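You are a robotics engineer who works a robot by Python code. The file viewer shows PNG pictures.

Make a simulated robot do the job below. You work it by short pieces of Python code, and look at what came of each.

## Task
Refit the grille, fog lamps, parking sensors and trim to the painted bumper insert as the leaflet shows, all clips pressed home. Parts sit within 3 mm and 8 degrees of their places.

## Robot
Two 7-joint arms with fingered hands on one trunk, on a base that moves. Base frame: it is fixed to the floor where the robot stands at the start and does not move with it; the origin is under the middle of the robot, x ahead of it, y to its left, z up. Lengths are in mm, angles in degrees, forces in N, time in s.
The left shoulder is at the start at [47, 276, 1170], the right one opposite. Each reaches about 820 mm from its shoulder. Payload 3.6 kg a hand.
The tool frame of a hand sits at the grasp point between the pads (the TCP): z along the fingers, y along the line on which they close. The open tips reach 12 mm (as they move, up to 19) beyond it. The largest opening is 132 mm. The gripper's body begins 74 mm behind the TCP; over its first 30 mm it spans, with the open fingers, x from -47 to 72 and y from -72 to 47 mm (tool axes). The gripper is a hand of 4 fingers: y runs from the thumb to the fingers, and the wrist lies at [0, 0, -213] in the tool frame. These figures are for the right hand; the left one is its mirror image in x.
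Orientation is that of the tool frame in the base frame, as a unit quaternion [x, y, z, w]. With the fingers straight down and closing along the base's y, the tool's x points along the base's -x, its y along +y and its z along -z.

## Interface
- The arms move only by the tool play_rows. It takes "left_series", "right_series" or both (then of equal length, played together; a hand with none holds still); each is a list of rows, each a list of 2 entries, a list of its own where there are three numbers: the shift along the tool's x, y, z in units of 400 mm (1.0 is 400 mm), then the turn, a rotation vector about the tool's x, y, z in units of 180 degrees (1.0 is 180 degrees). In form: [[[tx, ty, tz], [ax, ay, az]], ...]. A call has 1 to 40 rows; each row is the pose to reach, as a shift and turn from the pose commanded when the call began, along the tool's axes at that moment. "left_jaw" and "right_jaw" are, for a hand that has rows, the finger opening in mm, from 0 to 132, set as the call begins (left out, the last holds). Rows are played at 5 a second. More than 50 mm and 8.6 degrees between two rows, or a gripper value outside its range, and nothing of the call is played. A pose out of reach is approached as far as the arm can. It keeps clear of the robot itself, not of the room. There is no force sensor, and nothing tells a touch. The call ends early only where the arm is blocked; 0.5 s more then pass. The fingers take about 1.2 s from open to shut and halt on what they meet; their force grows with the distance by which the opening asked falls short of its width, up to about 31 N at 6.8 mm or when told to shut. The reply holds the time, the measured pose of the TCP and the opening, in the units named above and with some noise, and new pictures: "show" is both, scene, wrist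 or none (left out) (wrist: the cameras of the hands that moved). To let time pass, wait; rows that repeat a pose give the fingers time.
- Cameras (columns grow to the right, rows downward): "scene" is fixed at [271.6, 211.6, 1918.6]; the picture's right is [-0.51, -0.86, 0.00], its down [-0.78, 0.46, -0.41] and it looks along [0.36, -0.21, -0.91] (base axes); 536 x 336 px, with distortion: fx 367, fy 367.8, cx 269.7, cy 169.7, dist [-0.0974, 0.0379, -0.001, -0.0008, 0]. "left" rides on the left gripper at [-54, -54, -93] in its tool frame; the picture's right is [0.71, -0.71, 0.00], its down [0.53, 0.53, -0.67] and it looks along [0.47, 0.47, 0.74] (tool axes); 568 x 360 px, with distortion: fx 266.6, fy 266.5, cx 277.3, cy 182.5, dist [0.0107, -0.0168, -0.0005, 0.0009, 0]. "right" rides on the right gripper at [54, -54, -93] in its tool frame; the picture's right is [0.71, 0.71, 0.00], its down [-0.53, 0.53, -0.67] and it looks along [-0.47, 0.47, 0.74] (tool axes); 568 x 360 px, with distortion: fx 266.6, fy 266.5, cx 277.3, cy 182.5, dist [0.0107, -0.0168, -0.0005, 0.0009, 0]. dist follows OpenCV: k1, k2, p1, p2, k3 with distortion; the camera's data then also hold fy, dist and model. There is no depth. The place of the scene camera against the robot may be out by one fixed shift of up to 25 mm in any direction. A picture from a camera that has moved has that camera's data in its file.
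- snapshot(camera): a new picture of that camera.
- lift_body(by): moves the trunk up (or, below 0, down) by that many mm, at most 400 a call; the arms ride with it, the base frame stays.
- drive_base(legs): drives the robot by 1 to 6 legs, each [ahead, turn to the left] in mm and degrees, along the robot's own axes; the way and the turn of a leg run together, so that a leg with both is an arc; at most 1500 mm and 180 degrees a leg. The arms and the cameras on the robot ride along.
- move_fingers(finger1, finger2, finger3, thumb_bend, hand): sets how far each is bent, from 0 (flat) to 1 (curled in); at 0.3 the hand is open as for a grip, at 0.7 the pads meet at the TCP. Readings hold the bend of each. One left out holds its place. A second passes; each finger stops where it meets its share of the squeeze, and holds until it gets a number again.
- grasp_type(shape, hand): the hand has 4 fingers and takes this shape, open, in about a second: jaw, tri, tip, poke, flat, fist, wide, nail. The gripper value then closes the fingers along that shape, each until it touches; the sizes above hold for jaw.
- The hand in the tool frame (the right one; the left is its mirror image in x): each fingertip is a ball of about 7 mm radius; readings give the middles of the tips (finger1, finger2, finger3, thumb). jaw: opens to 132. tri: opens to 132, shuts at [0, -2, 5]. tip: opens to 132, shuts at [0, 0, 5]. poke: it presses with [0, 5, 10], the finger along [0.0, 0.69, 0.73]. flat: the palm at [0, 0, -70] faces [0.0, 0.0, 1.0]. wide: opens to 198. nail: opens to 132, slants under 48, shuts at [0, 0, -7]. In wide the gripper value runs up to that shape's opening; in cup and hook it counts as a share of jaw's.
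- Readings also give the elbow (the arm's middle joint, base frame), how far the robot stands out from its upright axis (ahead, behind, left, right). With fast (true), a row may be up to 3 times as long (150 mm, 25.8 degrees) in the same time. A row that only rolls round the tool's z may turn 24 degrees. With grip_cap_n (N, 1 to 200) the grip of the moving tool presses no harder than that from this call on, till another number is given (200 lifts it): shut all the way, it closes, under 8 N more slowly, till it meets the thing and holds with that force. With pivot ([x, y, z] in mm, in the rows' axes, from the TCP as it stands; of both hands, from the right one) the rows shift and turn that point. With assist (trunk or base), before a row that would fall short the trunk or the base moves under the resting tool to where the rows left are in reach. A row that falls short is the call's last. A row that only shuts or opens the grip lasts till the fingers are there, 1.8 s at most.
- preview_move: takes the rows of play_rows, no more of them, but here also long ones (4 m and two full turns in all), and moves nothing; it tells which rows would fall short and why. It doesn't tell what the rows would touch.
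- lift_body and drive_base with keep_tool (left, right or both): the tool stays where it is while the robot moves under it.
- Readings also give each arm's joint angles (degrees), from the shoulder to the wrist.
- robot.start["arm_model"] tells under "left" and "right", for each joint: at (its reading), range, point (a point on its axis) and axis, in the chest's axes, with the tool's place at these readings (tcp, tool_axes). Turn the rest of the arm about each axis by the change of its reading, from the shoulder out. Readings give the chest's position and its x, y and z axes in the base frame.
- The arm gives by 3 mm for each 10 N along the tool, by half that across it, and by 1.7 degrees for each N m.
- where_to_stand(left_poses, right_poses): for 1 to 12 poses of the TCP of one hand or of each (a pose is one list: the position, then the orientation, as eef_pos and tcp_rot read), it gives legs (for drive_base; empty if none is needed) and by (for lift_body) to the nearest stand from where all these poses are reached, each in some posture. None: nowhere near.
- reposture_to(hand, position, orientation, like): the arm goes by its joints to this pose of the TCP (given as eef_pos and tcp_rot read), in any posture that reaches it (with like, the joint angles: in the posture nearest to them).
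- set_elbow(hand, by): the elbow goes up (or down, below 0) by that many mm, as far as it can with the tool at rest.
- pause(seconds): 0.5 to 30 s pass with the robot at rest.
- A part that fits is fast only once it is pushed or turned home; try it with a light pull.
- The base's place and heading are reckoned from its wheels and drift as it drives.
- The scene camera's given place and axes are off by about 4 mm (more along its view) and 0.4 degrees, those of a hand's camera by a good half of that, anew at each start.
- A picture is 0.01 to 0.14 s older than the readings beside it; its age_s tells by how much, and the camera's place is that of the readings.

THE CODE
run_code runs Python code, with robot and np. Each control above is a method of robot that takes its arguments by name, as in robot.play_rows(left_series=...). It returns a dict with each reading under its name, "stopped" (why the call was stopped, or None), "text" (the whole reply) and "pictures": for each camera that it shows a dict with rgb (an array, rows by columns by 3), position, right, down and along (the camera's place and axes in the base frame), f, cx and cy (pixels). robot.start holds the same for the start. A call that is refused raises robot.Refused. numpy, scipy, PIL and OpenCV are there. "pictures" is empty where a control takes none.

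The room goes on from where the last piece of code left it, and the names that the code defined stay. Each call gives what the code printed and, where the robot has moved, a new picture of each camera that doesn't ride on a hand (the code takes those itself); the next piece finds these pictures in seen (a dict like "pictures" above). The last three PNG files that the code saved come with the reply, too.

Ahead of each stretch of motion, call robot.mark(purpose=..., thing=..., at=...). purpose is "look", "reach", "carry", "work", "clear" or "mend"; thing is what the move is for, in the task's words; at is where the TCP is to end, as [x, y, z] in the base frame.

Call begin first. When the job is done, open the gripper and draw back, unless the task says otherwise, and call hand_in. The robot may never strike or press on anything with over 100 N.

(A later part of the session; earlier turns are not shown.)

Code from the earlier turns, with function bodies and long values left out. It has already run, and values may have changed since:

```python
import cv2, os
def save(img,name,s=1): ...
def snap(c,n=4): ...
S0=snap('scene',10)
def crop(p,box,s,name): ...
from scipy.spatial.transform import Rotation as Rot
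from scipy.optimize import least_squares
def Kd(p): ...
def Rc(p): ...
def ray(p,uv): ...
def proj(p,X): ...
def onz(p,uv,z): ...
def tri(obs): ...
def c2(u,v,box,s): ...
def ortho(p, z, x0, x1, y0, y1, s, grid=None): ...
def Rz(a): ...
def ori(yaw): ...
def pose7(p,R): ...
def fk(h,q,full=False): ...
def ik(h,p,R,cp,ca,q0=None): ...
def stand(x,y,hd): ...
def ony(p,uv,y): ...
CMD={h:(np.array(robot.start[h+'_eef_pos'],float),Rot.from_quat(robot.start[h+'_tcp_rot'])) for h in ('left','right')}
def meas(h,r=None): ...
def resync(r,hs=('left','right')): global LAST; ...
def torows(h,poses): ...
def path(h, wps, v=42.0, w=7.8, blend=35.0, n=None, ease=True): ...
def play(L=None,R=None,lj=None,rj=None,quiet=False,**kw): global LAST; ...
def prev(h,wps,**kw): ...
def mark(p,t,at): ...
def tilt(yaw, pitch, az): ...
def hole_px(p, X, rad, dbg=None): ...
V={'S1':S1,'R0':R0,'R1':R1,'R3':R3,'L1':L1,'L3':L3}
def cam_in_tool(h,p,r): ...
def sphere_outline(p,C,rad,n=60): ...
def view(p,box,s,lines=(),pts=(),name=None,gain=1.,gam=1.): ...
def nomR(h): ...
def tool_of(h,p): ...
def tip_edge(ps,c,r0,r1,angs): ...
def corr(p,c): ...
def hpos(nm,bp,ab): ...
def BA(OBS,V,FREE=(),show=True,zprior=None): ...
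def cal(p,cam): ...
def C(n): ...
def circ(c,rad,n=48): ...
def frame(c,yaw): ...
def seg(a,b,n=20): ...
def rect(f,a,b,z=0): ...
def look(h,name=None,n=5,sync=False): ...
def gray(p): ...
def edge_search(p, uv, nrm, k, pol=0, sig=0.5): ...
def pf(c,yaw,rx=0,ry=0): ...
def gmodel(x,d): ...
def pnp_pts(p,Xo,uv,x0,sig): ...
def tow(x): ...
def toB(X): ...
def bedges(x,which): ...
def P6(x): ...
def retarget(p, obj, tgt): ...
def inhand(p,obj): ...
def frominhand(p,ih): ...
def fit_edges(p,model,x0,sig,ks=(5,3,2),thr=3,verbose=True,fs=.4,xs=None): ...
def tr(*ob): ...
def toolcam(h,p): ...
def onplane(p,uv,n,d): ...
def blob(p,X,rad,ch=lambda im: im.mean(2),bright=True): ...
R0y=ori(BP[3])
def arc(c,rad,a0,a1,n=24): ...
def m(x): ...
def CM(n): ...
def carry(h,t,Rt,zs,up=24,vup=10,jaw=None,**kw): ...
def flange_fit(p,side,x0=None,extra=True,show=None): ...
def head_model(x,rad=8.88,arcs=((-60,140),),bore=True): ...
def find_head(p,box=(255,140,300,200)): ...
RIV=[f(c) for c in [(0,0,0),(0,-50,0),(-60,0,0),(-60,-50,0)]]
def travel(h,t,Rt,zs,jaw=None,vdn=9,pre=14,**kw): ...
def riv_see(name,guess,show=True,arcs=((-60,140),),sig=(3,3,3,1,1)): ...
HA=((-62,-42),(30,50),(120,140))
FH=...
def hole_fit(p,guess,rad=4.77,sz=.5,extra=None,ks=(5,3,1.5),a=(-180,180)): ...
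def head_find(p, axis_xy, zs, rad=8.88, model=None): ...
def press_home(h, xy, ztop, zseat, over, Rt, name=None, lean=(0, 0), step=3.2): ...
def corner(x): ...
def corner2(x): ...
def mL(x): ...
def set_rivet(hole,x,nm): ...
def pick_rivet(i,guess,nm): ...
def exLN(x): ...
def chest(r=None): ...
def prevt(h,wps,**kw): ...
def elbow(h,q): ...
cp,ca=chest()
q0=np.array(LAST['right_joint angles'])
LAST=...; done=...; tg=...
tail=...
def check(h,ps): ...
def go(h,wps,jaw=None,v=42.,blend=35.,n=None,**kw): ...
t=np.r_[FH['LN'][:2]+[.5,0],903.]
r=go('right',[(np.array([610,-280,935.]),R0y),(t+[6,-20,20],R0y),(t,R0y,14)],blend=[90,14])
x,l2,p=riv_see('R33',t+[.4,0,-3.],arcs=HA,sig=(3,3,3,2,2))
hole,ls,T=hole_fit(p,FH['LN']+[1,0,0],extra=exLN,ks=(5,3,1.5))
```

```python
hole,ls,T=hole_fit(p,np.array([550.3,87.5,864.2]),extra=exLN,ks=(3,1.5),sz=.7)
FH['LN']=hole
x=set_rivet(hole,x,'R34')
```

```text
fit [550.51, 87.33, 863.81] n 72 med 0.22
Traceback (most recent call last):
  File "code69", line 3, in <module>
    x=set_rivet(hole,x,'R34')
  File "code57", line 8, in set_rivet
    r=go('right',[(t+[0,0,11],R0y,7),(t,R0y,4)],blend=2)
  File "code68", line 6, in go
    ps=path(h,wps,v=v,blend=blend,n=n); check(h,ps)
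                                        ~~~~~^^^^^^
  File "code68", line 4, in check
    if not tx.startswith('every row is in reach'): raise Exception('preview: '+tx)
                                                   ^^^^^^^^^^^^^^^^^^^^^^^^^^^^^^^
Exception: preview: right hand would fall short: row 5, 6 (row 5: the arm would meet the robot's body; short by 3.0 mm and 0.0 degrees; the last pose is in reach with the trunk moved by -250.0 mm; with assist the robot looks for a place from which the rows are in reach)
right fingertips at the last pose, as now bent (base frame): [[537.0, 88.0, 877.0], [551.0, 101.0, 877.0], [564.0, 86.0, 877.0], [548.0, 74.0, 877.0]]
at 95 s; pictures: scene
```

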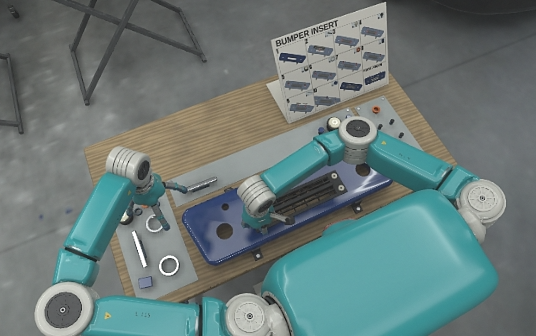

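```python
print(LAST['right_elbow'],LAST['right_joint angles'])
a=CMD['right'][0]
for dz,n in [(10,2),(15,3),(22,3),(22,6),(22,12),(32,3),(32,8),(35,12)]:
    rows=[(a-[0,0,dz*k/n],R0y) for k in range(1,n+1)]
    print(dz,n,robot.preview_move(right_series=torows('right',rows))['text'][:130])
```

```text
[551.5, -203.5, 1105.2] [85.9, -4.8, -70.5, 82.5, 77.6, -93.7, 11.9]
10 2 every row is in reach
right fingertips at the last pose, as now bent (base frame): [[537.0, 89.0, 889.0], [551.0, 101.0, 889.0], [
15 3 every row is in reach
right fingertips at the last pose, as now bent (base frame): [[537.0, 89.0, 884.0], [551.0, 101.0, 884.0], [
22 3 every row is in reach
right fingertips at the last pose, as now bent (base frame): [[537.0, 89.0, 877.0], [551.0, 101.0, 877.0], [
22 6 right hand would fall short: row 6 (row 6: the arm would meet the robot's body; short by 6.0 mm and 0.0 degrees; the last pose is 
22 12 right hand would fall short: row 12 (row 12: the arm would meet the robot's body; short by 4.0 mm and 0.0 degrees; the last pose i
32 3 every row is in reach
right fingertips at the last pose, as now bent (base frame): [[537.0, 89.0, 867.0], [551.0, 101.0, 867.0], [
32 8 right hand would fall short: row 5, 6, 7, 8 (row 5: the arm would meet the robot's body; short by 3.0 mm and 0.0 degrees; the last
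35 12 right hand would fall short: row 6, 7, 10, 11, 12 (row 6: the arm would meet the robot's body; short by 4.0 mm and 0.0 degrees; th
at 95 s; pictures: scene
```

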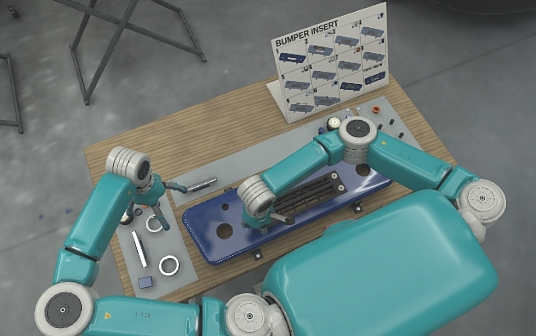

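```python
mark('carry','clip body 4',np.r_[hole[:2],881])
r=robot.set_elbow(hand='right',by=70); LAST=r
print(r['stopped'],r['t'],r['right_eef_pos'],r['right_joint angles'],r['right_elbow'])
for dz,n in [(22,6),(22,12),(35,12)]:
    rows=[(a-[0,0,dz*k/n],R0y) for k in range(1,n+1)]
    print(dz,n,robot.preview_move(right_series=torows('right',rows))['text'][:130])
x,l2,p=riv_see('R33b',t+[.8,0,-3.2],arcs=HA,sig=(3,3,3,2,2))
hole,ls,T=hole_fit(p,hole,extra=exLN,ks=(5,3,1.5),sz=.7)
view(p,(130,0,430,240),3,l2+ls,name='a.png',gam=.7);
```

```text
None 96.4 [550.3, 86.7, 903.0] [90.7, -3.4, -75.1, 82.5, 83.1, -88.1, 12.8] [554.2, -202.5, 1129.0]
22 6 right hand would fall short: row 5, 6 (row 5: the arm would meet the robot's body; short by 3.0 mm and 0.0 degrees; the last pose 
22 12 right hand would fall short: row 12 (row 12: the arm would meet the robot's body; short by 4.0 mm and 0.0 degrees; the last pose i
35 12 right hand would fall short: row 6, 7, 10, 11, 12 (row 6: the arm would meet the robot's body; short by 5.0 mm and 0.0 degrees; th
look right R33b cmd [549.8  87.4 903. ] cam-cmd [ 1.3 -0.2  0.5] [0.1, -0.2, -0.06] eef-cmd [ 0.5 -0.7  0. ] [0.1, -0.23, -0.05]
fit [550.68, 87.53, 899.67, 0.26, -0.16] n 38 med 0.09
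head-tcp [ 0.9  0.2 -3.3]
fit [550.95, 87.27, 863.46] n 72 med 0.19
at 96 s; pictures: scene, a.png
```

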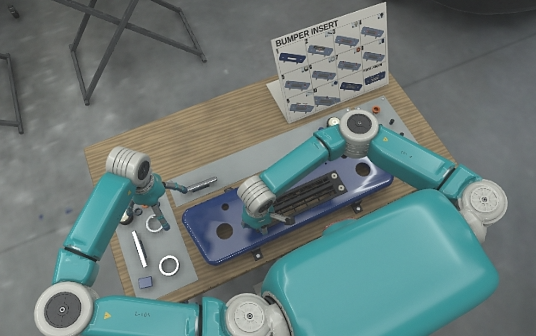

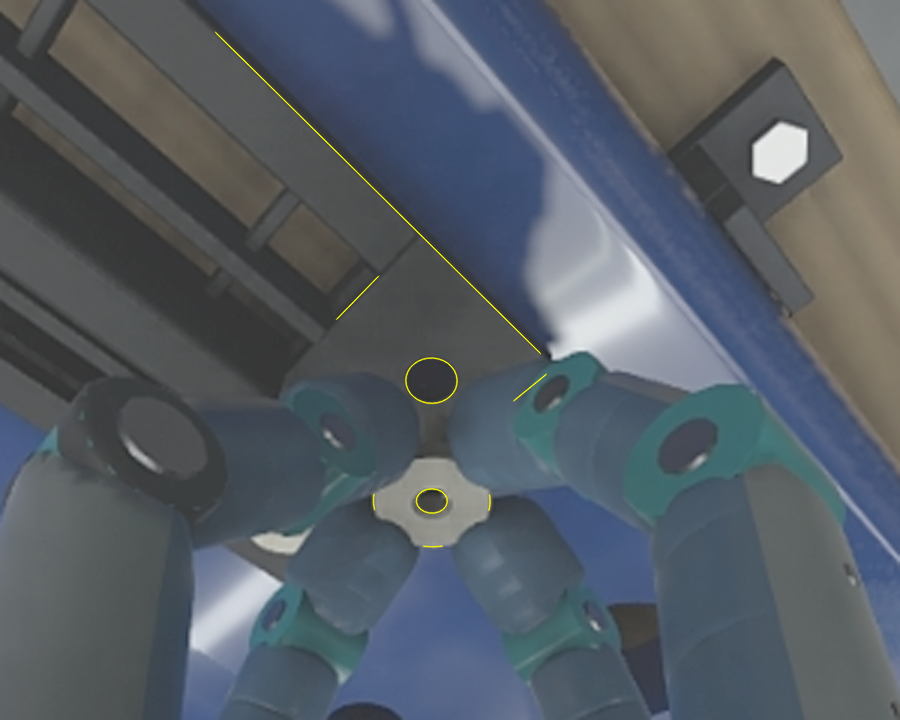

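```python
def emu(h,poses,back,turn):
    x,y,hd=LAST['robot x, y, heading']; o=np.array([x,y,0.]); o2=o+Rz(hd+turn/2).apply([back,0,0])
    return [(o+Rz(-turn).apply(p-o2),Rz(-turn)*R_) for p,R_ in poses]
for back,turn in [(-30,0),(-30,5),(0,6),(-20,4)]:
    rows=[(a-[0,0,35*k/14],R0y) for k in range(0,15)]
    print(back,turn,robot.preview_move(right_series=torows('right',emu('right',rows,back,turn)))['text'][:100].split('\n')[0])
```

```text
-30 0 every row is in reach
-30 5 every row is in reach
0 6 every row is in reach
-20 4 every row is in reach
at 96 s; pictures: scene
```

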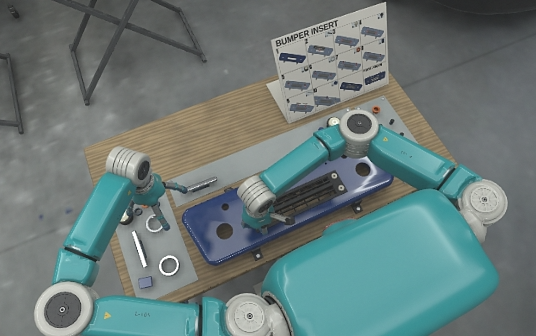

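```python
mark('carry','clip body 4',np.r_[hole[:2],881])
r=robot.drive_base(legs=[[-28,3]],keep_tool='both'); LAST=r
print(r['stopped'],r['t'],r['robot x, y, heading'],r['right_eef_pos'],r['right_joint angles'],r['left_eef_pos'])
def rebase(h,name):
    p=V[name]; a,Ra=p['camtool']; e,Re=p['eef']
    CMD[h]=((a+e)/2,Rot.from_quat([Ra.as_quat(),Re.as_quat()]).mean()); p['cmd']=CMD[h]
look('right','R35'); rebase('right','R35'); look('left','L35'); rebase('left','L35')
p=CM('R35'); a=CMD['right'][0]
x,l2,T=fit_edges(p,lambda x:head_model(x,arcs=HA),np.r_[a+[.8,0,-3.2],0,0],(3,3,3,2,2),ks=(2.5,1.5)); print(x[:3]-a)
def mLN(x):
    f=pf(x[:3],x[3]); return [circ(x[:3],4.77,32),f(seg((-18,-75,0),(-18,10,0),35)),f(seg((-8,-75,0),(-8,-25,0),20)),f(seg((-8,-20.4,0),(3,-20.4,0),8))]
hx,ls,T=fit_edges(p,mLN,np.r_[hole,-5.6],[4,4,1,.5],ks=(8,5,3,1.5))
view(p,(130,0,430,240),4,l2+ls,name='a.png',gam=.7);
```

```text
None 98.2 [214.0, -24.1, -2.7] [550.8, 86.3, 902.4] [89.6, -0.4, -74.6, 79.7, 83.3, -88.2, 9.6] [698.3, 299.2, 1018.9]
look right R35 cmd [549.8  87.4 903. ] cam-cmd [1.7 0.5 0.3] [0.21, 0.17, 0.25] eef-cmd [ 1.  -1.1 -0.6] [0.13, 0.22, 0.29]
look left L35 cmd [ 700.8  300.5 1020.2] cam-cmd [-2.  -1.  -0.7] [0.06, -0.1, 0.09] eef-cmd [-2.5 -1.3 -1.3] [0.05, -0.23, 0.11]
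fit [551.94, 87.23, 899.63, 0.18, 0.03] n 38 med 0.13
[ 0.8  0.1 -3.2]
fit [552.16, 87.72, 862.78, -5.78] n 89 med 0.2
at 98 s; pictures: scene, a.png
```

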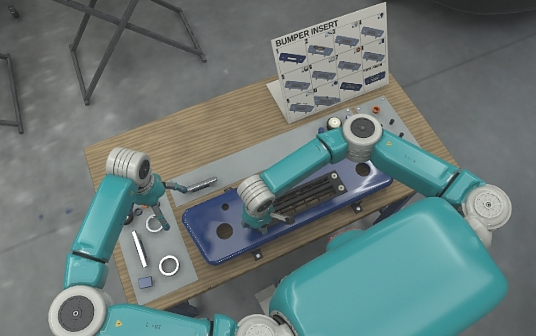

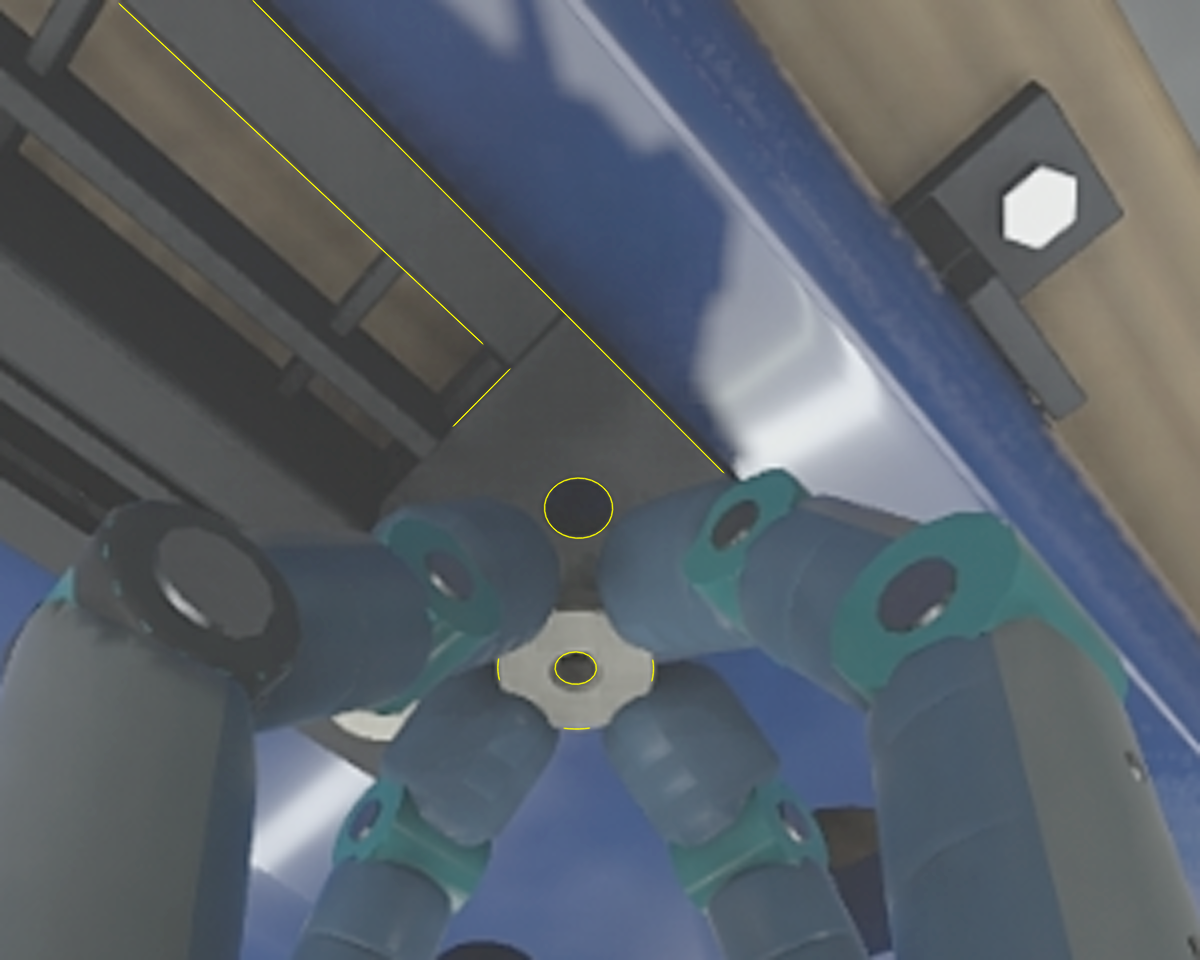

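```python
hole=hx[:3].copy(); FH['LN']=hole
x=set_rivet(hole,x,'R36')
```

```text
right t 99.8 at [550.7  87.7 880.9] err [-0.7  0.1  0.6] rot [0.  0.1 0.1] w 17.1 q [ 88.  -2. -77.  78.  82. -86.   9.]
[[10.4, -0.8, 3.7], [0.2, 10.6, 2.9], [-11.1, 0.6, 2.2], [-0.1, -10.7, 2.7]]
look right R36a cmd [551.4  87.6 880.3] cam-cmd [ 1.   0.9 -1.3] [-0.11, 0.18, -0.06] eef-cmd [-0.7  0.1  0.6] [0.01, 0.11, 0.06]
fit [553.15, 88.65, 876.04, -0.57, 0.52] n 38 med 0.12
head-tcp [ 1.8  1.1 -4.3]
[274.4 167.9] [273.5 167.3]
right t 101.1 at [550.6  87.9 881. ] err [-0.8  0.3  0.7] rot [0.  0.1 0.1] w 28.5 q [ 88.  -2. -77.  78.  82. -86.   9.]
look right R36b cmd [551.4  87.6 880.3] cam-cmd [ 0.9  1.1 -1.2] [-0.09, 0.16, -0.04] eef-cmd [-0.8  0.3  0.7] [0.01, 0.11, 0.06]
fit [551.88, 87.01, 867.29, 1.08, -0.02] n 53 med 0.11
head-hole [-0.3 -0.7  4.5]
at 101 s; pictures: scene, a.png
```

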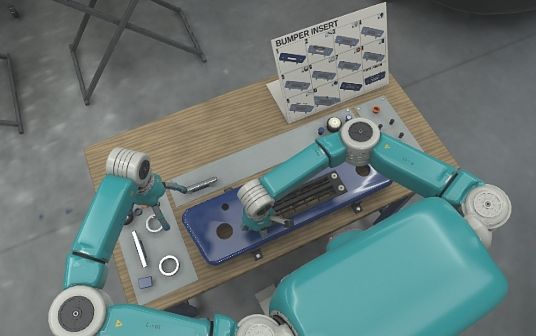

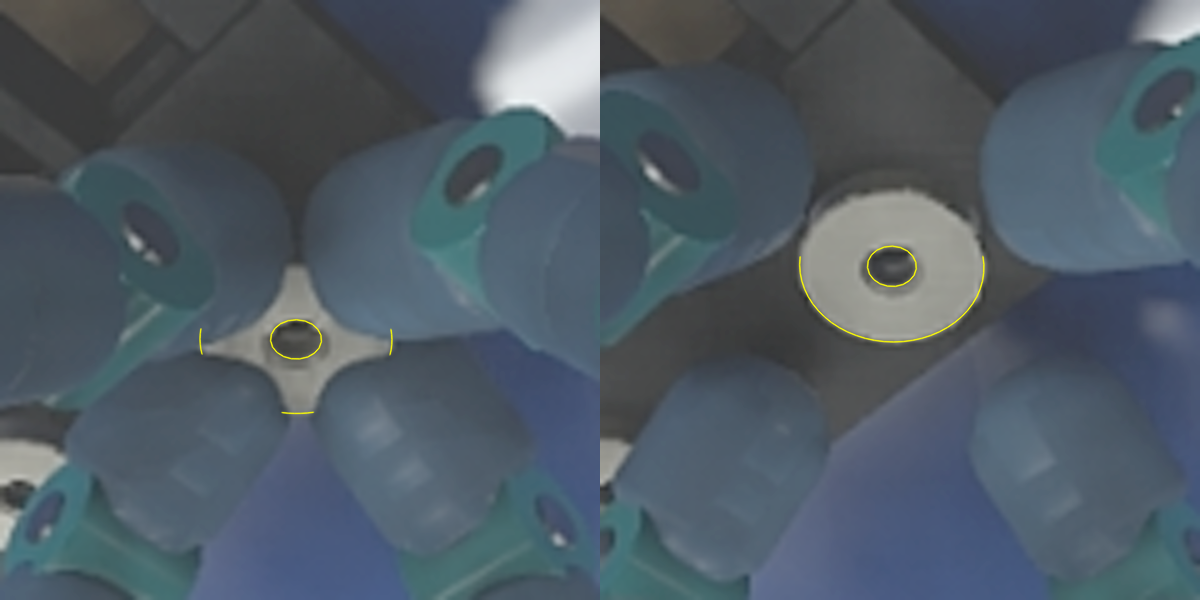

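```python
def press_home(h,xy,ztop,zseat,over,Rt,lean=(0,0),step=3.2,gap=2.):
    xy=np.array(xy[:2]); top=np.r_[xy+lean,ztop+13.7+gap]
    if top[2]>CMD[h][0][2]+.5: go(h,[(top,Rt,8)],quiet=True)
    top=CMD[h][0]
    zend=zseat+13.7-over; n=max(2,int(np.ceil((top[2]-zend)/step)))
    rows=[CMD[h]]+[(np.r_[xy+(top[:2]-xy)*max(0,1-1.6*k/n),top[2]+(zend-top[2])*k/n],Rt) for k in range(1,n+1)]
    check(h,rows)
    r=play(L=rows,lj=0,grip_cap_n=12) if h=='left' else play(R=rows,rj=0,grip_cap_n=12)
    print(r[h+'_fingertips'])
    return r
hole=(hole+np.r_[x[:2],hole[2]])/2; FH['LN']=hole
mark('work','clip body 4',np.r_[hole[:2],hole[2]+10])
r=press_home('right',hole,x[2],hole[2]+4,7,R0y)
h3=hole+Rz(-5.7).apply([44,0,0]); FH['LF']=h3
mark('work','clip body 3',np.r_[h3[:2],h3[2]+10])
a=CMD['right'][0]
r=go('right',[(np.r_[a[:2],h3[2]+30],R0y,10),(np.r_[h3[:2],h3[2]+30],R0y,25),(np.r_[h3[:2],h3[2]+20],R0y,8),(np.r_[h3[:2],h3[2]+10.7],R0y,3.2)],blend=[6,6,2])
print(r['right_fingertips'])
p=look('right','R37'); p=CM('R37')
view(p,(130,0,430,240),4,name='a.png',gam=.7);
l=look('left','L37'); view(l,(280,190,400,280),8,gam=.7,name='l.png');
```

```text
right t 104.0 at [552.4  89.6 881.9] err [0.4 2.2 8.4] rot [ 0.5 -0.1  0.1] w 0.0 q [ 88.  -1. -76.  78.  81. -86.   9.]
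[[5.7, 0.2, 4.9], [-0.4, 1.8, 7.3], [-7.4, 0.3, 7.6], [0.3, -3.4, 6.6]]
right t 106.2 at [595.3  82.3 882.5] err [-0.5 -0.7  9. ] rot [ 0.2 -0.1  0.1] w 0.0 q [ 88.  -2. -75.  70.  82. -86.   0.]
[[5.7, 0.2, 4.9], [-0.2, 4.6, 5.7], [-5.4, 0.3, 4.8], [0.4, -1.2, 3.4]]
look right R37 cmd [595.8  83.  873.5] cam-cmd [-0.3  0.1  8.6] [0.19, -0.23, -0.11] eef-cmd [-0.5 -0.7  9. ] [0.22, -0.13, 0.06]
look left L37 cmd [ 698.6  299.3 1019.2] cam-cmd [-1.3 -0.1  0.4] [0.0, 0.04, -0.01] eef-cmd [-0.6  0.1  0.5] [-0.0, -0.06, 0.01]
at 106 s; pictures: scene, a.png, l.png
```

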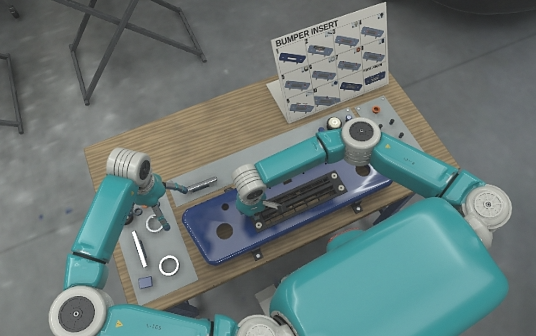

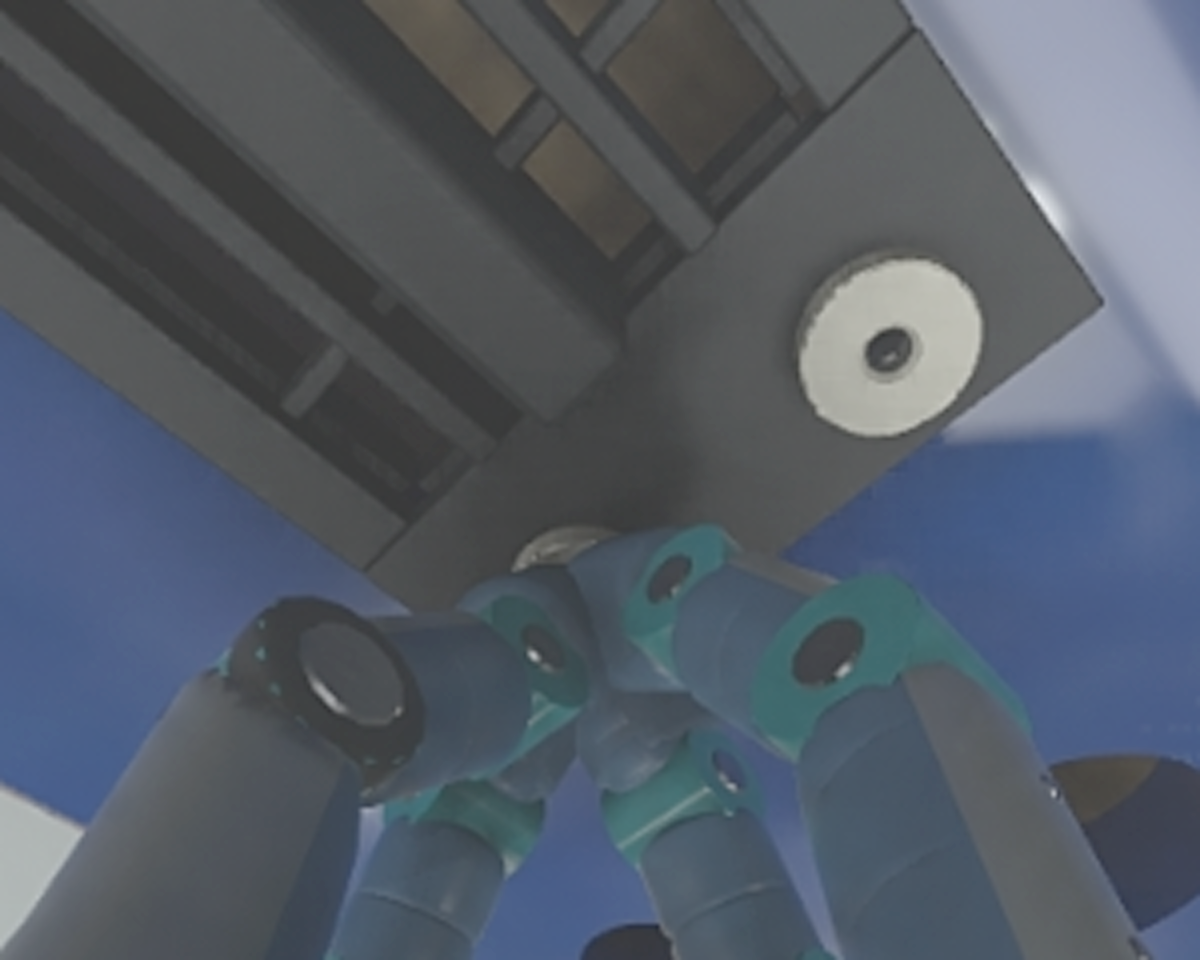

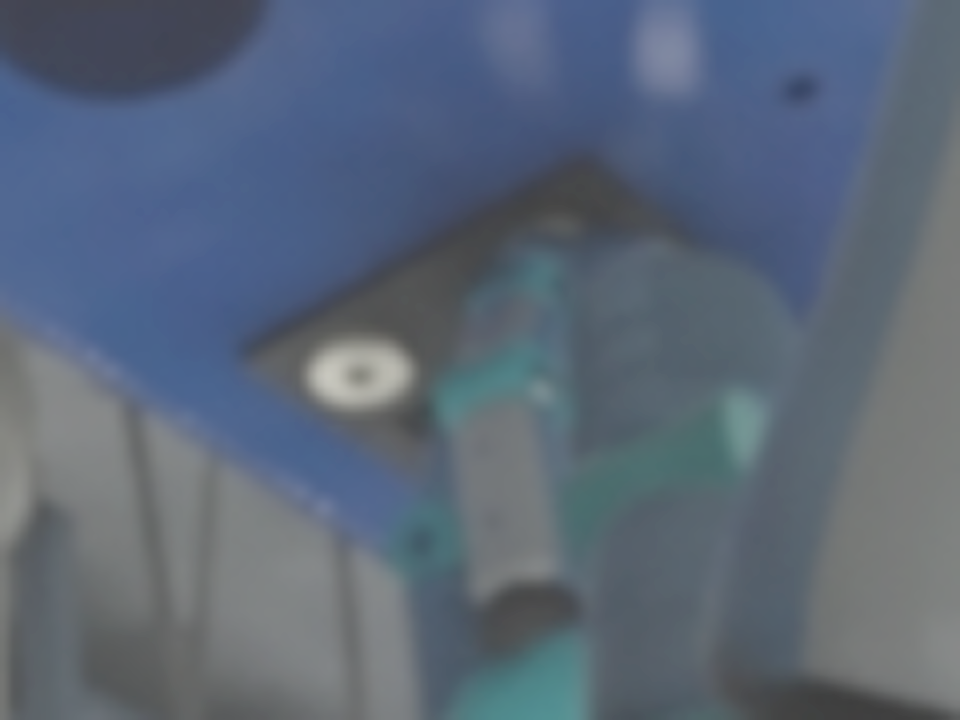

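```python
f=pf([533.95,-446.69,821.5],-5.68); PIN=[f(c) for c in [(60,0,2),(60,-50,2),(120,0,2),(120,-50,2)]]
ims=[]
for n,i in [('R31',0),('R32',1),('R11',0),('R22',1),('R12',0),('R11',1)]:
    p=CM(n); c=proj(p,PIN[i]-[0,0,8]); ims.append(view(p,(round(c[0])-25,round(c[1])-25,round(c[0])+25,round(c[1])+25),9,[proj(p,circ(PIN[i],6))],gam=.55))
save(np.vstack([np.hstack(ims[:3]),np.hstack(ims[3:])]),'a.png')
crop(S0,(372,10,388,24),40,'b.png')
```

```text
at 106 s; pictures: a.png, b.png
```

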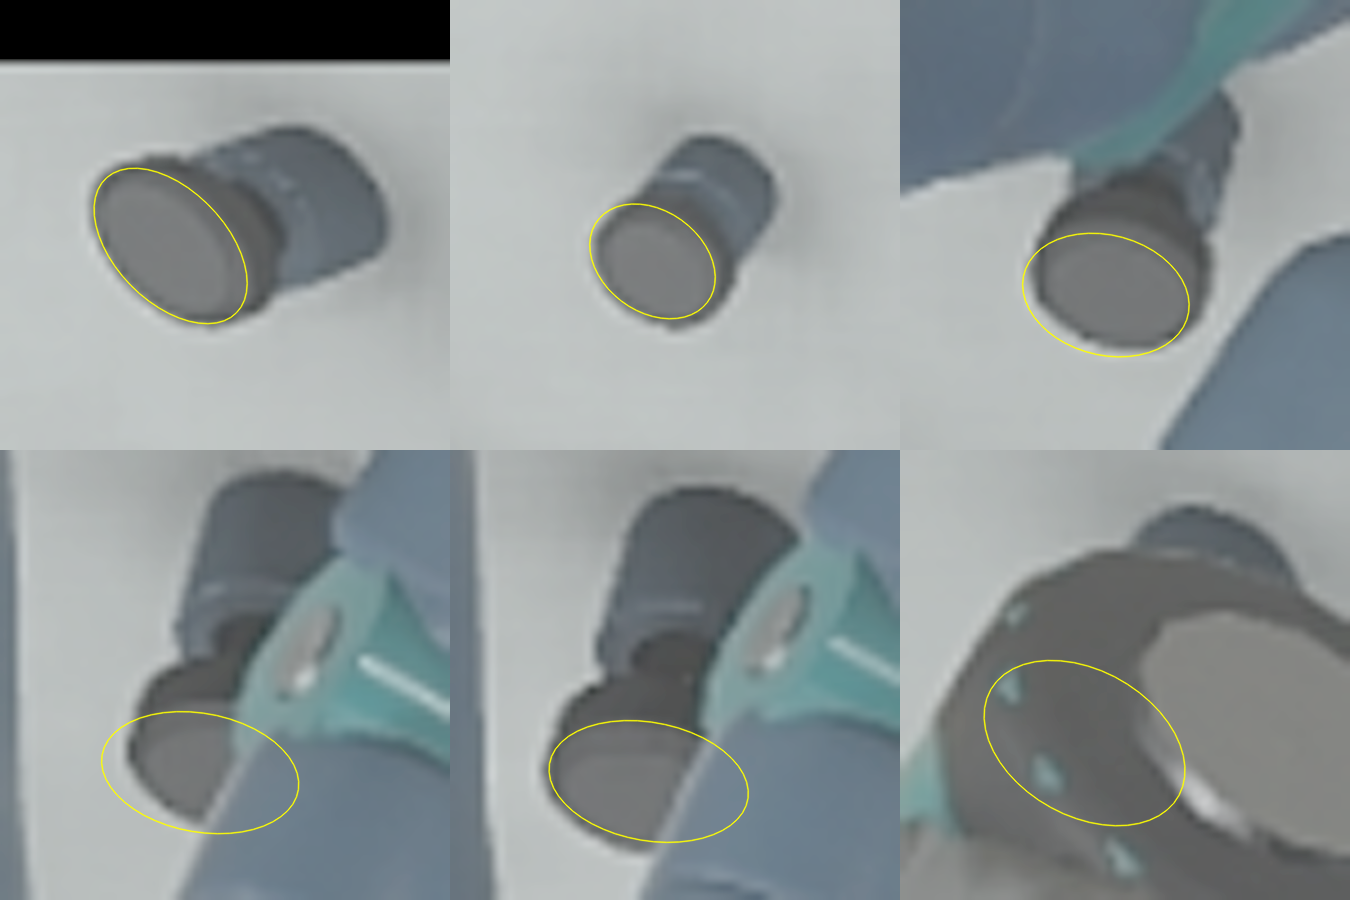

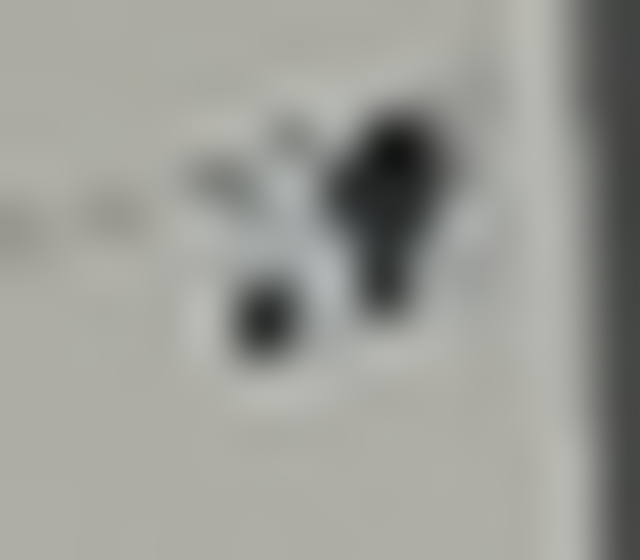

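```python
t=PIN[0]+[1.2,0,34]
mark('reach','pin 1',PIN[0]+[0,0,4])
r=travel('right',t,R0y,915,jaw=28,pre=10,vdn=16)
p=look('right','R38'); p=CM('R38')
view(p,(150,0,420,230),5,[proj(p,circ(c+[1.2,0,0],6)) for c in PIN]+[proj(p,circ(c+[1.2,0,-5],7.4)) for c in RIV],name='a.png',gam=.6);
```

```text
right t 110.2 at [ 593.6 -453.4  857.8] err [-1.3 -0.8  0.3] rot [ 0.   0.1 -0.1] w 27.6 q [ 56.  83. -70. 111.  85. -71. -46.]
look right R38 cmd [ 594.9 -452.6  857.5] cam-cmd [-0.6 -0.3  0.7] [-0.05, 0.06, -0.07] eef-cmd [-1.3 -0.8  0.3] [0.01, 0.11, -0.05]
at 110 s; pictures: scene, a.png
```

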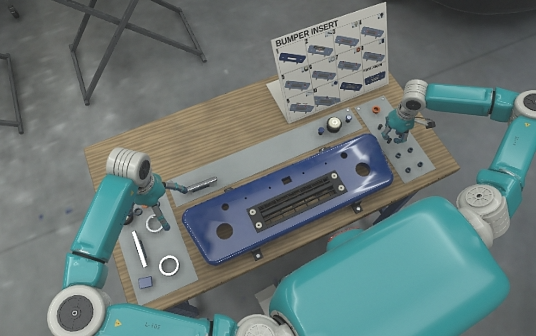

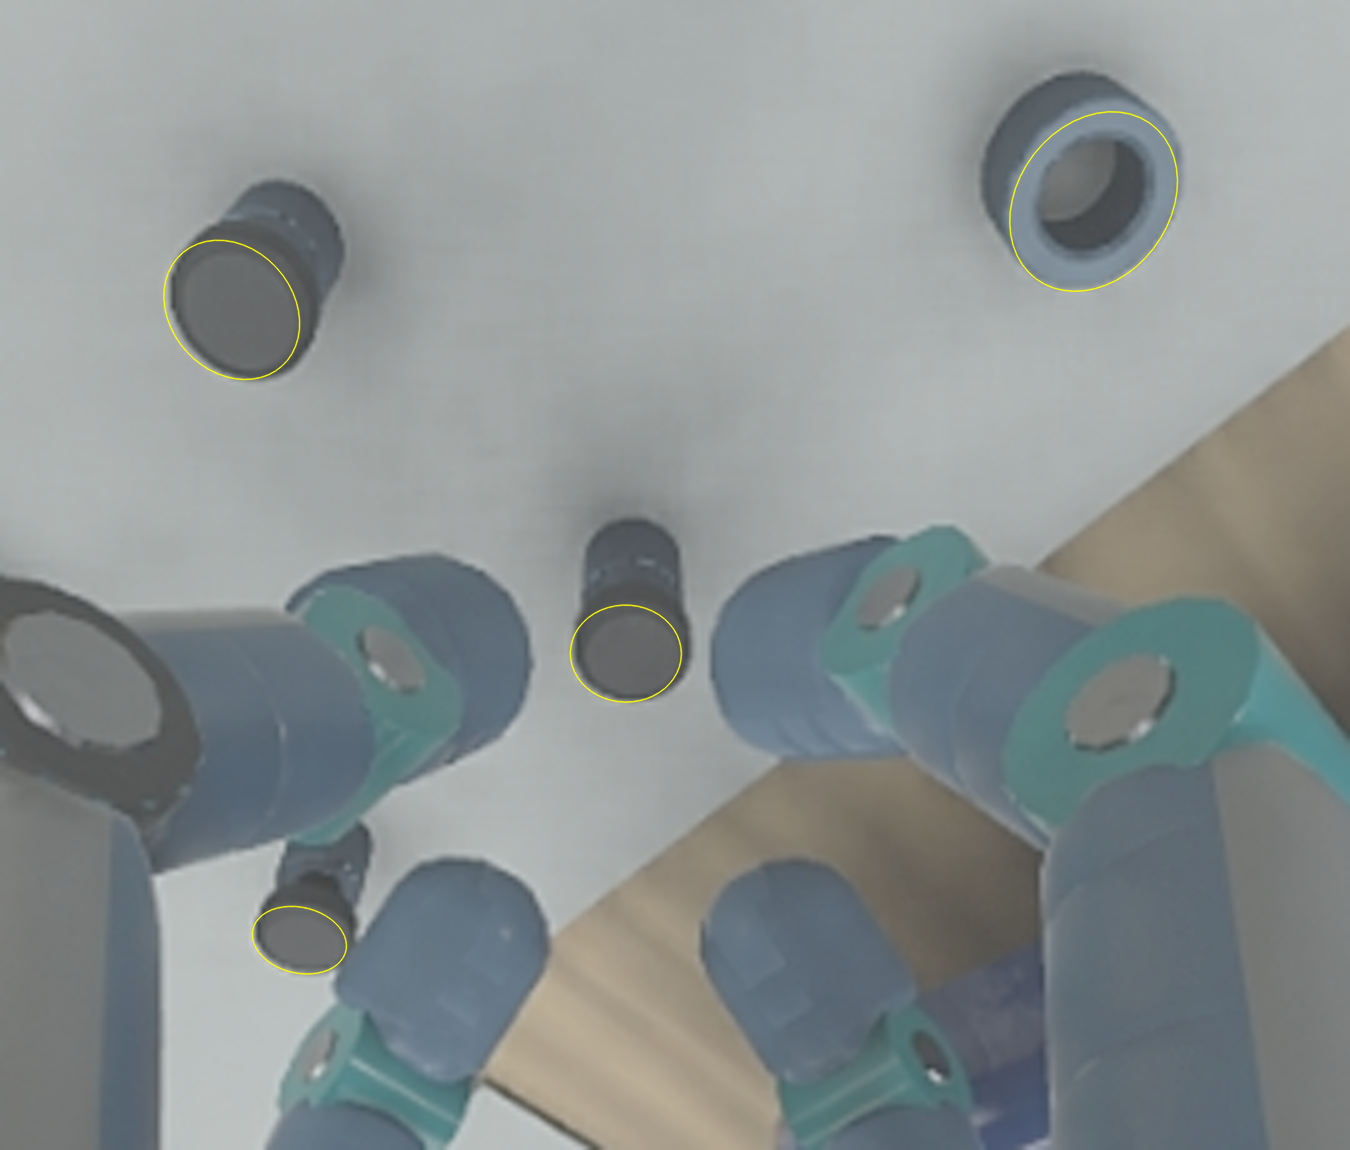

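```python
def vaz(p,c): d=np.array(c)-p['position']; return np.degrees(np.arctan2(d[1],d[0]))
def m(x):
    f=pf(x[:3],x[3]); L=[]
    for c in [(0,0,0),(0,-50,0),(60,0,0)]:
        cw=f(c); az=vaz(p,cw); L+=[arc(cw,x[4],az-85,az+(85 if c[0]==0 else 30),22)]
        if c[0]==0: L+=[arc(cw+[0,0,x[6]],x[5],az+120,az+240,16)]
    return L
x,ls,T=fit_edges(p,m,np.r_[PIN[0]+[.8,.3,-.5],-5.7,6.3,5.6,.3],[3,3,3,.2,.5,.5,.3],ks=(2,1.2))
f=pf(x[:3],x[3]); PIN=[f(c) for c in [(0,0,0),(0,-50,0),(60,0,0),(60,-50,0)]]; PR=x[4]
ex=[(proj(p,arc(c-[0,0,d],PR,vaz(p,c)+110,vaz(p,c)+250)),k+1) for c in PIN[:2] for k,d in enumerate((3,5))]
i1=view(p,(255,98,300,148),14,ls+ex,gam=.5); i2=view(p,(178,30,223,80),14,ls+ex,gam=.5); save(np.hstack([i1,i2]),'a.png')
gp=PIN[0]+[0,0,3.9]
r=go('right',[(gp+[0,0,10],R0y,16),(gp,R0y,7)],blend=3)
p=look('right','R39'); p=CM('R39')
def pin_model(p,x,arcs=((-88,88),),inner=True):
    az=vaz(p,x[:3]); L=[arc(x[:3],PR,az+a,az+b,max(5,int((b-a)/7))) for a,b in arcs]
    if inner: L+=[arc(np.array(x[:3])+[0,0,PI[1]],PI[0],az+140,az+220,10)]
    return L
PI=(x[5],x[6])
x,l2,T=fit_edges(p,lambda x:pin_model(p,x),PIN[0],[3,3,.6],ks=(4,2,1.2)); print(x-gp)
view(p,(235,120,315,200),10,l2,name='b.png',gam=.5);
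```

```text
fit [594.35, -452.09, 823.34, -5.77, 6.28, 4.94, 0.4] n 98 med 0.11
right t 111.5 at [ 594.3 -453.   826.6] err [-0.1 -0.9 -0.6] rot [ 0.   0.1 -0.1] w 27.6 q [ 53.  81. -71. 110.  82. -69. -45.]
look right R39 cmd [ 594.4 -452.1  827.2] cam-cmd [ 0.3 -1.1 -1.3] [-0.1, 0.14, -0.08] eef-cmd [-0.1 -0.9 -0.6] [0.01, 0.11, -0.05]
fit [595.11, -451.87, 823.27] n 35 med 0.19
[ 0.8  0.2 -4. ]
at 111 s; pictures: scene, a.png, b.png
```

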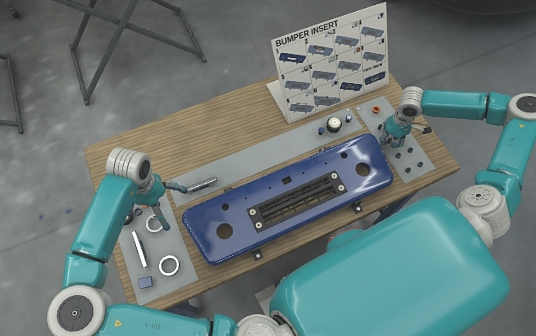

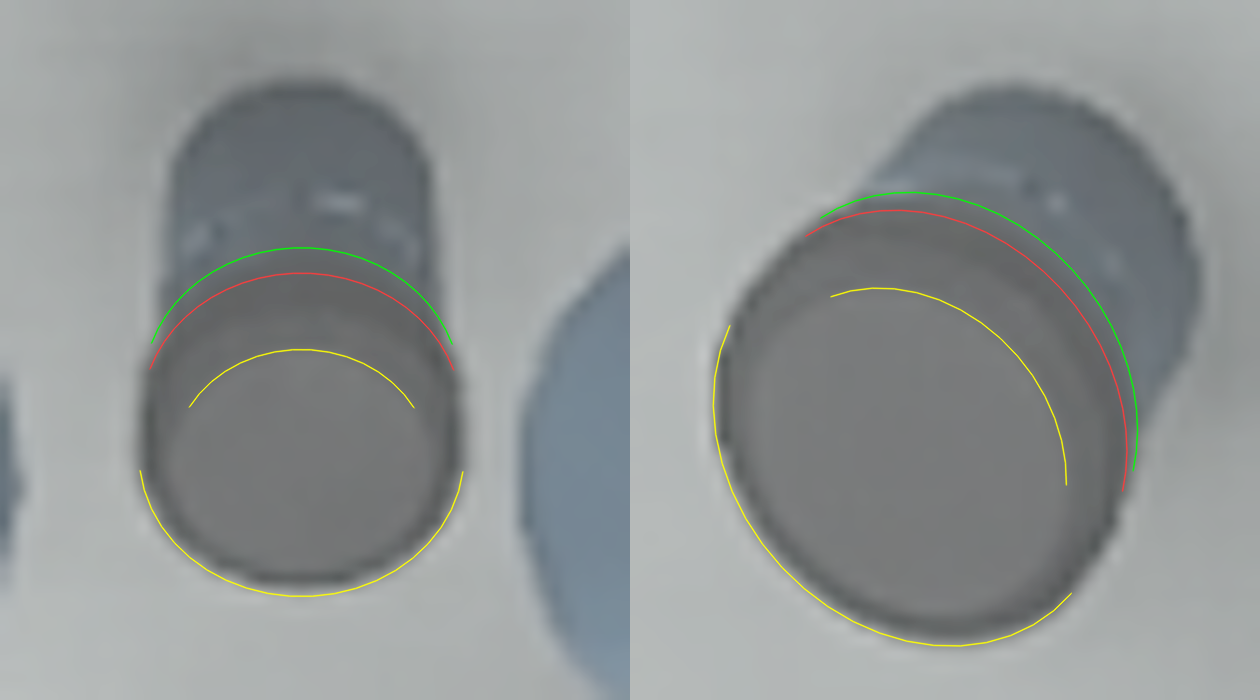

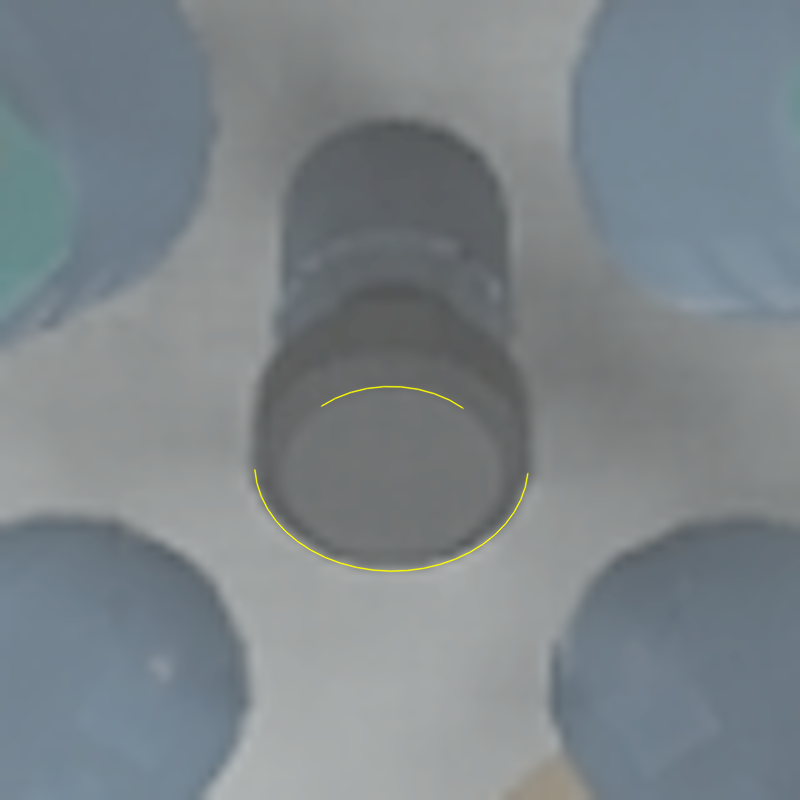

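```python
gp=x+[-.2,0,3.9]
r=play(R=[(gp,R0y),(gp,R0y)],rj=10,grip_cap_n=3)
print(r['right_fingertips'])
p=look('right','R40'); p=CM('R40')
PA=((-95,-75),(-12,12),(75,95))
x,l2,T=fit_edges(p,lambda x:pin_model(p,x,PA),gp-[0,0,3.9],[3,3,.4],ks=(3,1.5)); print(x-gp)
view(p,(235,120,315,200),10,l2,name='b.png',gam=.5);
```

```text
right t 113.0 at [ 594.7 -452.9  826.8] err [-0.2 -1.  -0.4] rot [ 0.   0.1 -0.1] w 11.0 q [ 53.  81. -71. 110.  82. -69. -45.]
[[11.8, -0.3, 4.5], [-0.3, 13.3, 5.7], [-13.0, -0.1, 5.9], [0.0, -11.8, 5.8]]
look right R40 cmd [ 594.9 -451.9  827.2] cam-cmd [ 0.1 -1.2 -0.9] [-0.11, 0.09, -0.06] eef-cmd [-0.2 -1.  -0.4] [0.01, 0.11, -0.05]
fit [594.7, -451.77, 823.28] n 21 med 0.3
[-0.2  0.1 -3.9]
at 113 s; pictures: scene, b.png
```

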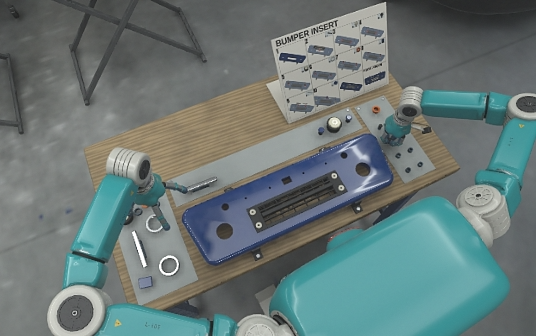

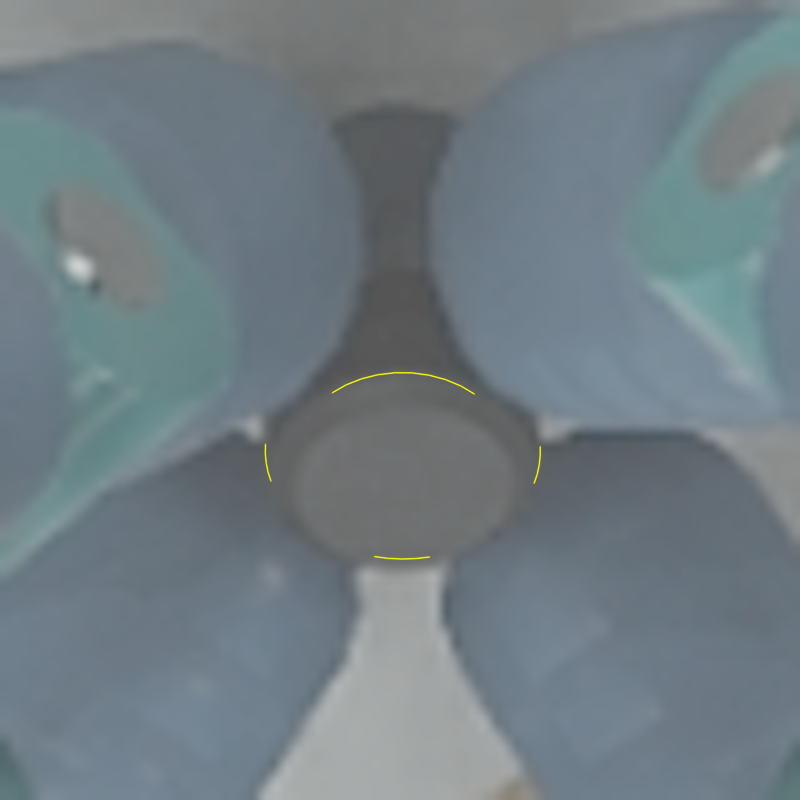

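```python
def top_model(x,rad=4.94):
    f=pf(x[:3],0,x[3],x[4]); return [(f(circ((0,0,0),rad,40)),0)]
def pin_top(name,guess,rad=4.94,ks=(1.5,1.2,1),sz=.6):
    p=CM(name); c=proj(p,guess)
    # the flat top is the brightest grey patch: find it first
    x0,y0=int(c[0])-16,int(c[1])-14; im=cv2.resize(p['rgb'][y0:y0+30,x0:x0+33].astype(np.float32),None,fx=8,fy=8,interpolation=cv2.INTER_CUBIC)
    ref=np.median(im[14*8-12:14*8+20,16*8-16:16*8+24].reshape(-1,3),0)
    d=im-ref; mk=((d.mean(2)>-.11*ref.mean())&(d.mean(2)<.25*ref.mean())&(abs(d[...,2]-d[...,0])<7)).astype(np.uint8)
    mk=cv2.morphologyEx(mk,cv2.MORPH_OPEN,np.ones((15,15),np.uint8))
    n,lb=cv2.connectedComponents(mk); cs=cv2.findContours((lb==lb[14*8+4,16*8+4]).astype(np.uint8),0,1)[0][0][:,0]
    uv=(cs+.5)/8-.5+[x0,y0]; e=cv2.fitEllipse(uv.astype(np.float32))
    def res(x):
        f=pf(x[:3],0,x[3],x[4]); n_=f((0,0,1))-f((0,0,0)); v=ray(p,uv[::6]); X=p['position']+v*(((x[:3]-p['position'])@n_)/(v@n_))[:,None]
        return np.r_[(np.linalg.norm(X-x[:3],axis=1)-x[5])/.25,(x[2]-guess[2])/sz,(x[5]-rad)/.15]
    s=least_squares(res,np.r_[guess,0,0,rad],loss='soft_l1')
    print(name,'ellipse',np.round(e[0],1),np.round(e[1],1),round(e[2]),'top-tcp',s.x[:3]-V[name]['cmd'][0],'tilt',s.x[3:5],'r',s.x[5].round(2))
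    return s.x,uv,p
for n in('R39','R40'): xx,uv,p=pin_top(n,V[n]['cmd'][0]+[.5,.2,-3.5])
FH['RF']=FH['LN']+Rz(-5.75).apply([44,-276,0]); FH['RN']=FH['LN']+Rz(-5.75).apply([0,-276,0])
t=np.r_[FH['RF'][:2],907.]
mark('carry','pin 1',np.r_[t[:2],888])
r=carry('right',t,R0y,922,up=18)
print(r['right_fingertips'])
look('right','R41'); xx,uv,p=pin_top('R41',t+[.5,.2,-3.5])
view(p,(235,95,315,200),10,[uv,(proj(p,circ(FH['RF']+[0,0,4],8.9)),1)],name='b.png',gam=.5);
```

```text
R39 ellipse [273.7 167. ] [17.3 21.6] 89 top-tcp [ 0.8  0.3 -3.4] tilt [ 0.3 -2.2] r 4.93
R40 ellipse [275.  168.3] [15.9 21.7] 87 top-tcp [ 1.1  1.3 -3.4] tilt [-3.9  1.8] r 4.99
right t 115.9 at [ 565.7 -192.5  906.4] err [-2.4 -0.8 -0.6] rot [ 0.   0.1 -0.1] w 10.6 q [ 74.  49. -72. 122.  83. -88.   1.]
[[11.8, -0.3, 4.5], [0.3, 11.8, 4.8], [-11.4, 0.4, 4.9], [0.0, -11.8, 5.8]]
look right R41 cmd [ 568.1 -191.7  907. ] cam-cmd [-0.8  0.3 -0.5] [-0.11, 0.17, -0.04] eef-cmd [-2.4 -0.8 -0.6] [0.01, 0.11, -0.05]
R41 ellipse [274.7 167.6] [16.7 21.7] 87 top-tcp [ 0.9  0.9 -3.5] tilt [-2.2 -1. ] r 4.97
at 116 s; pictures: scene, b.png
```

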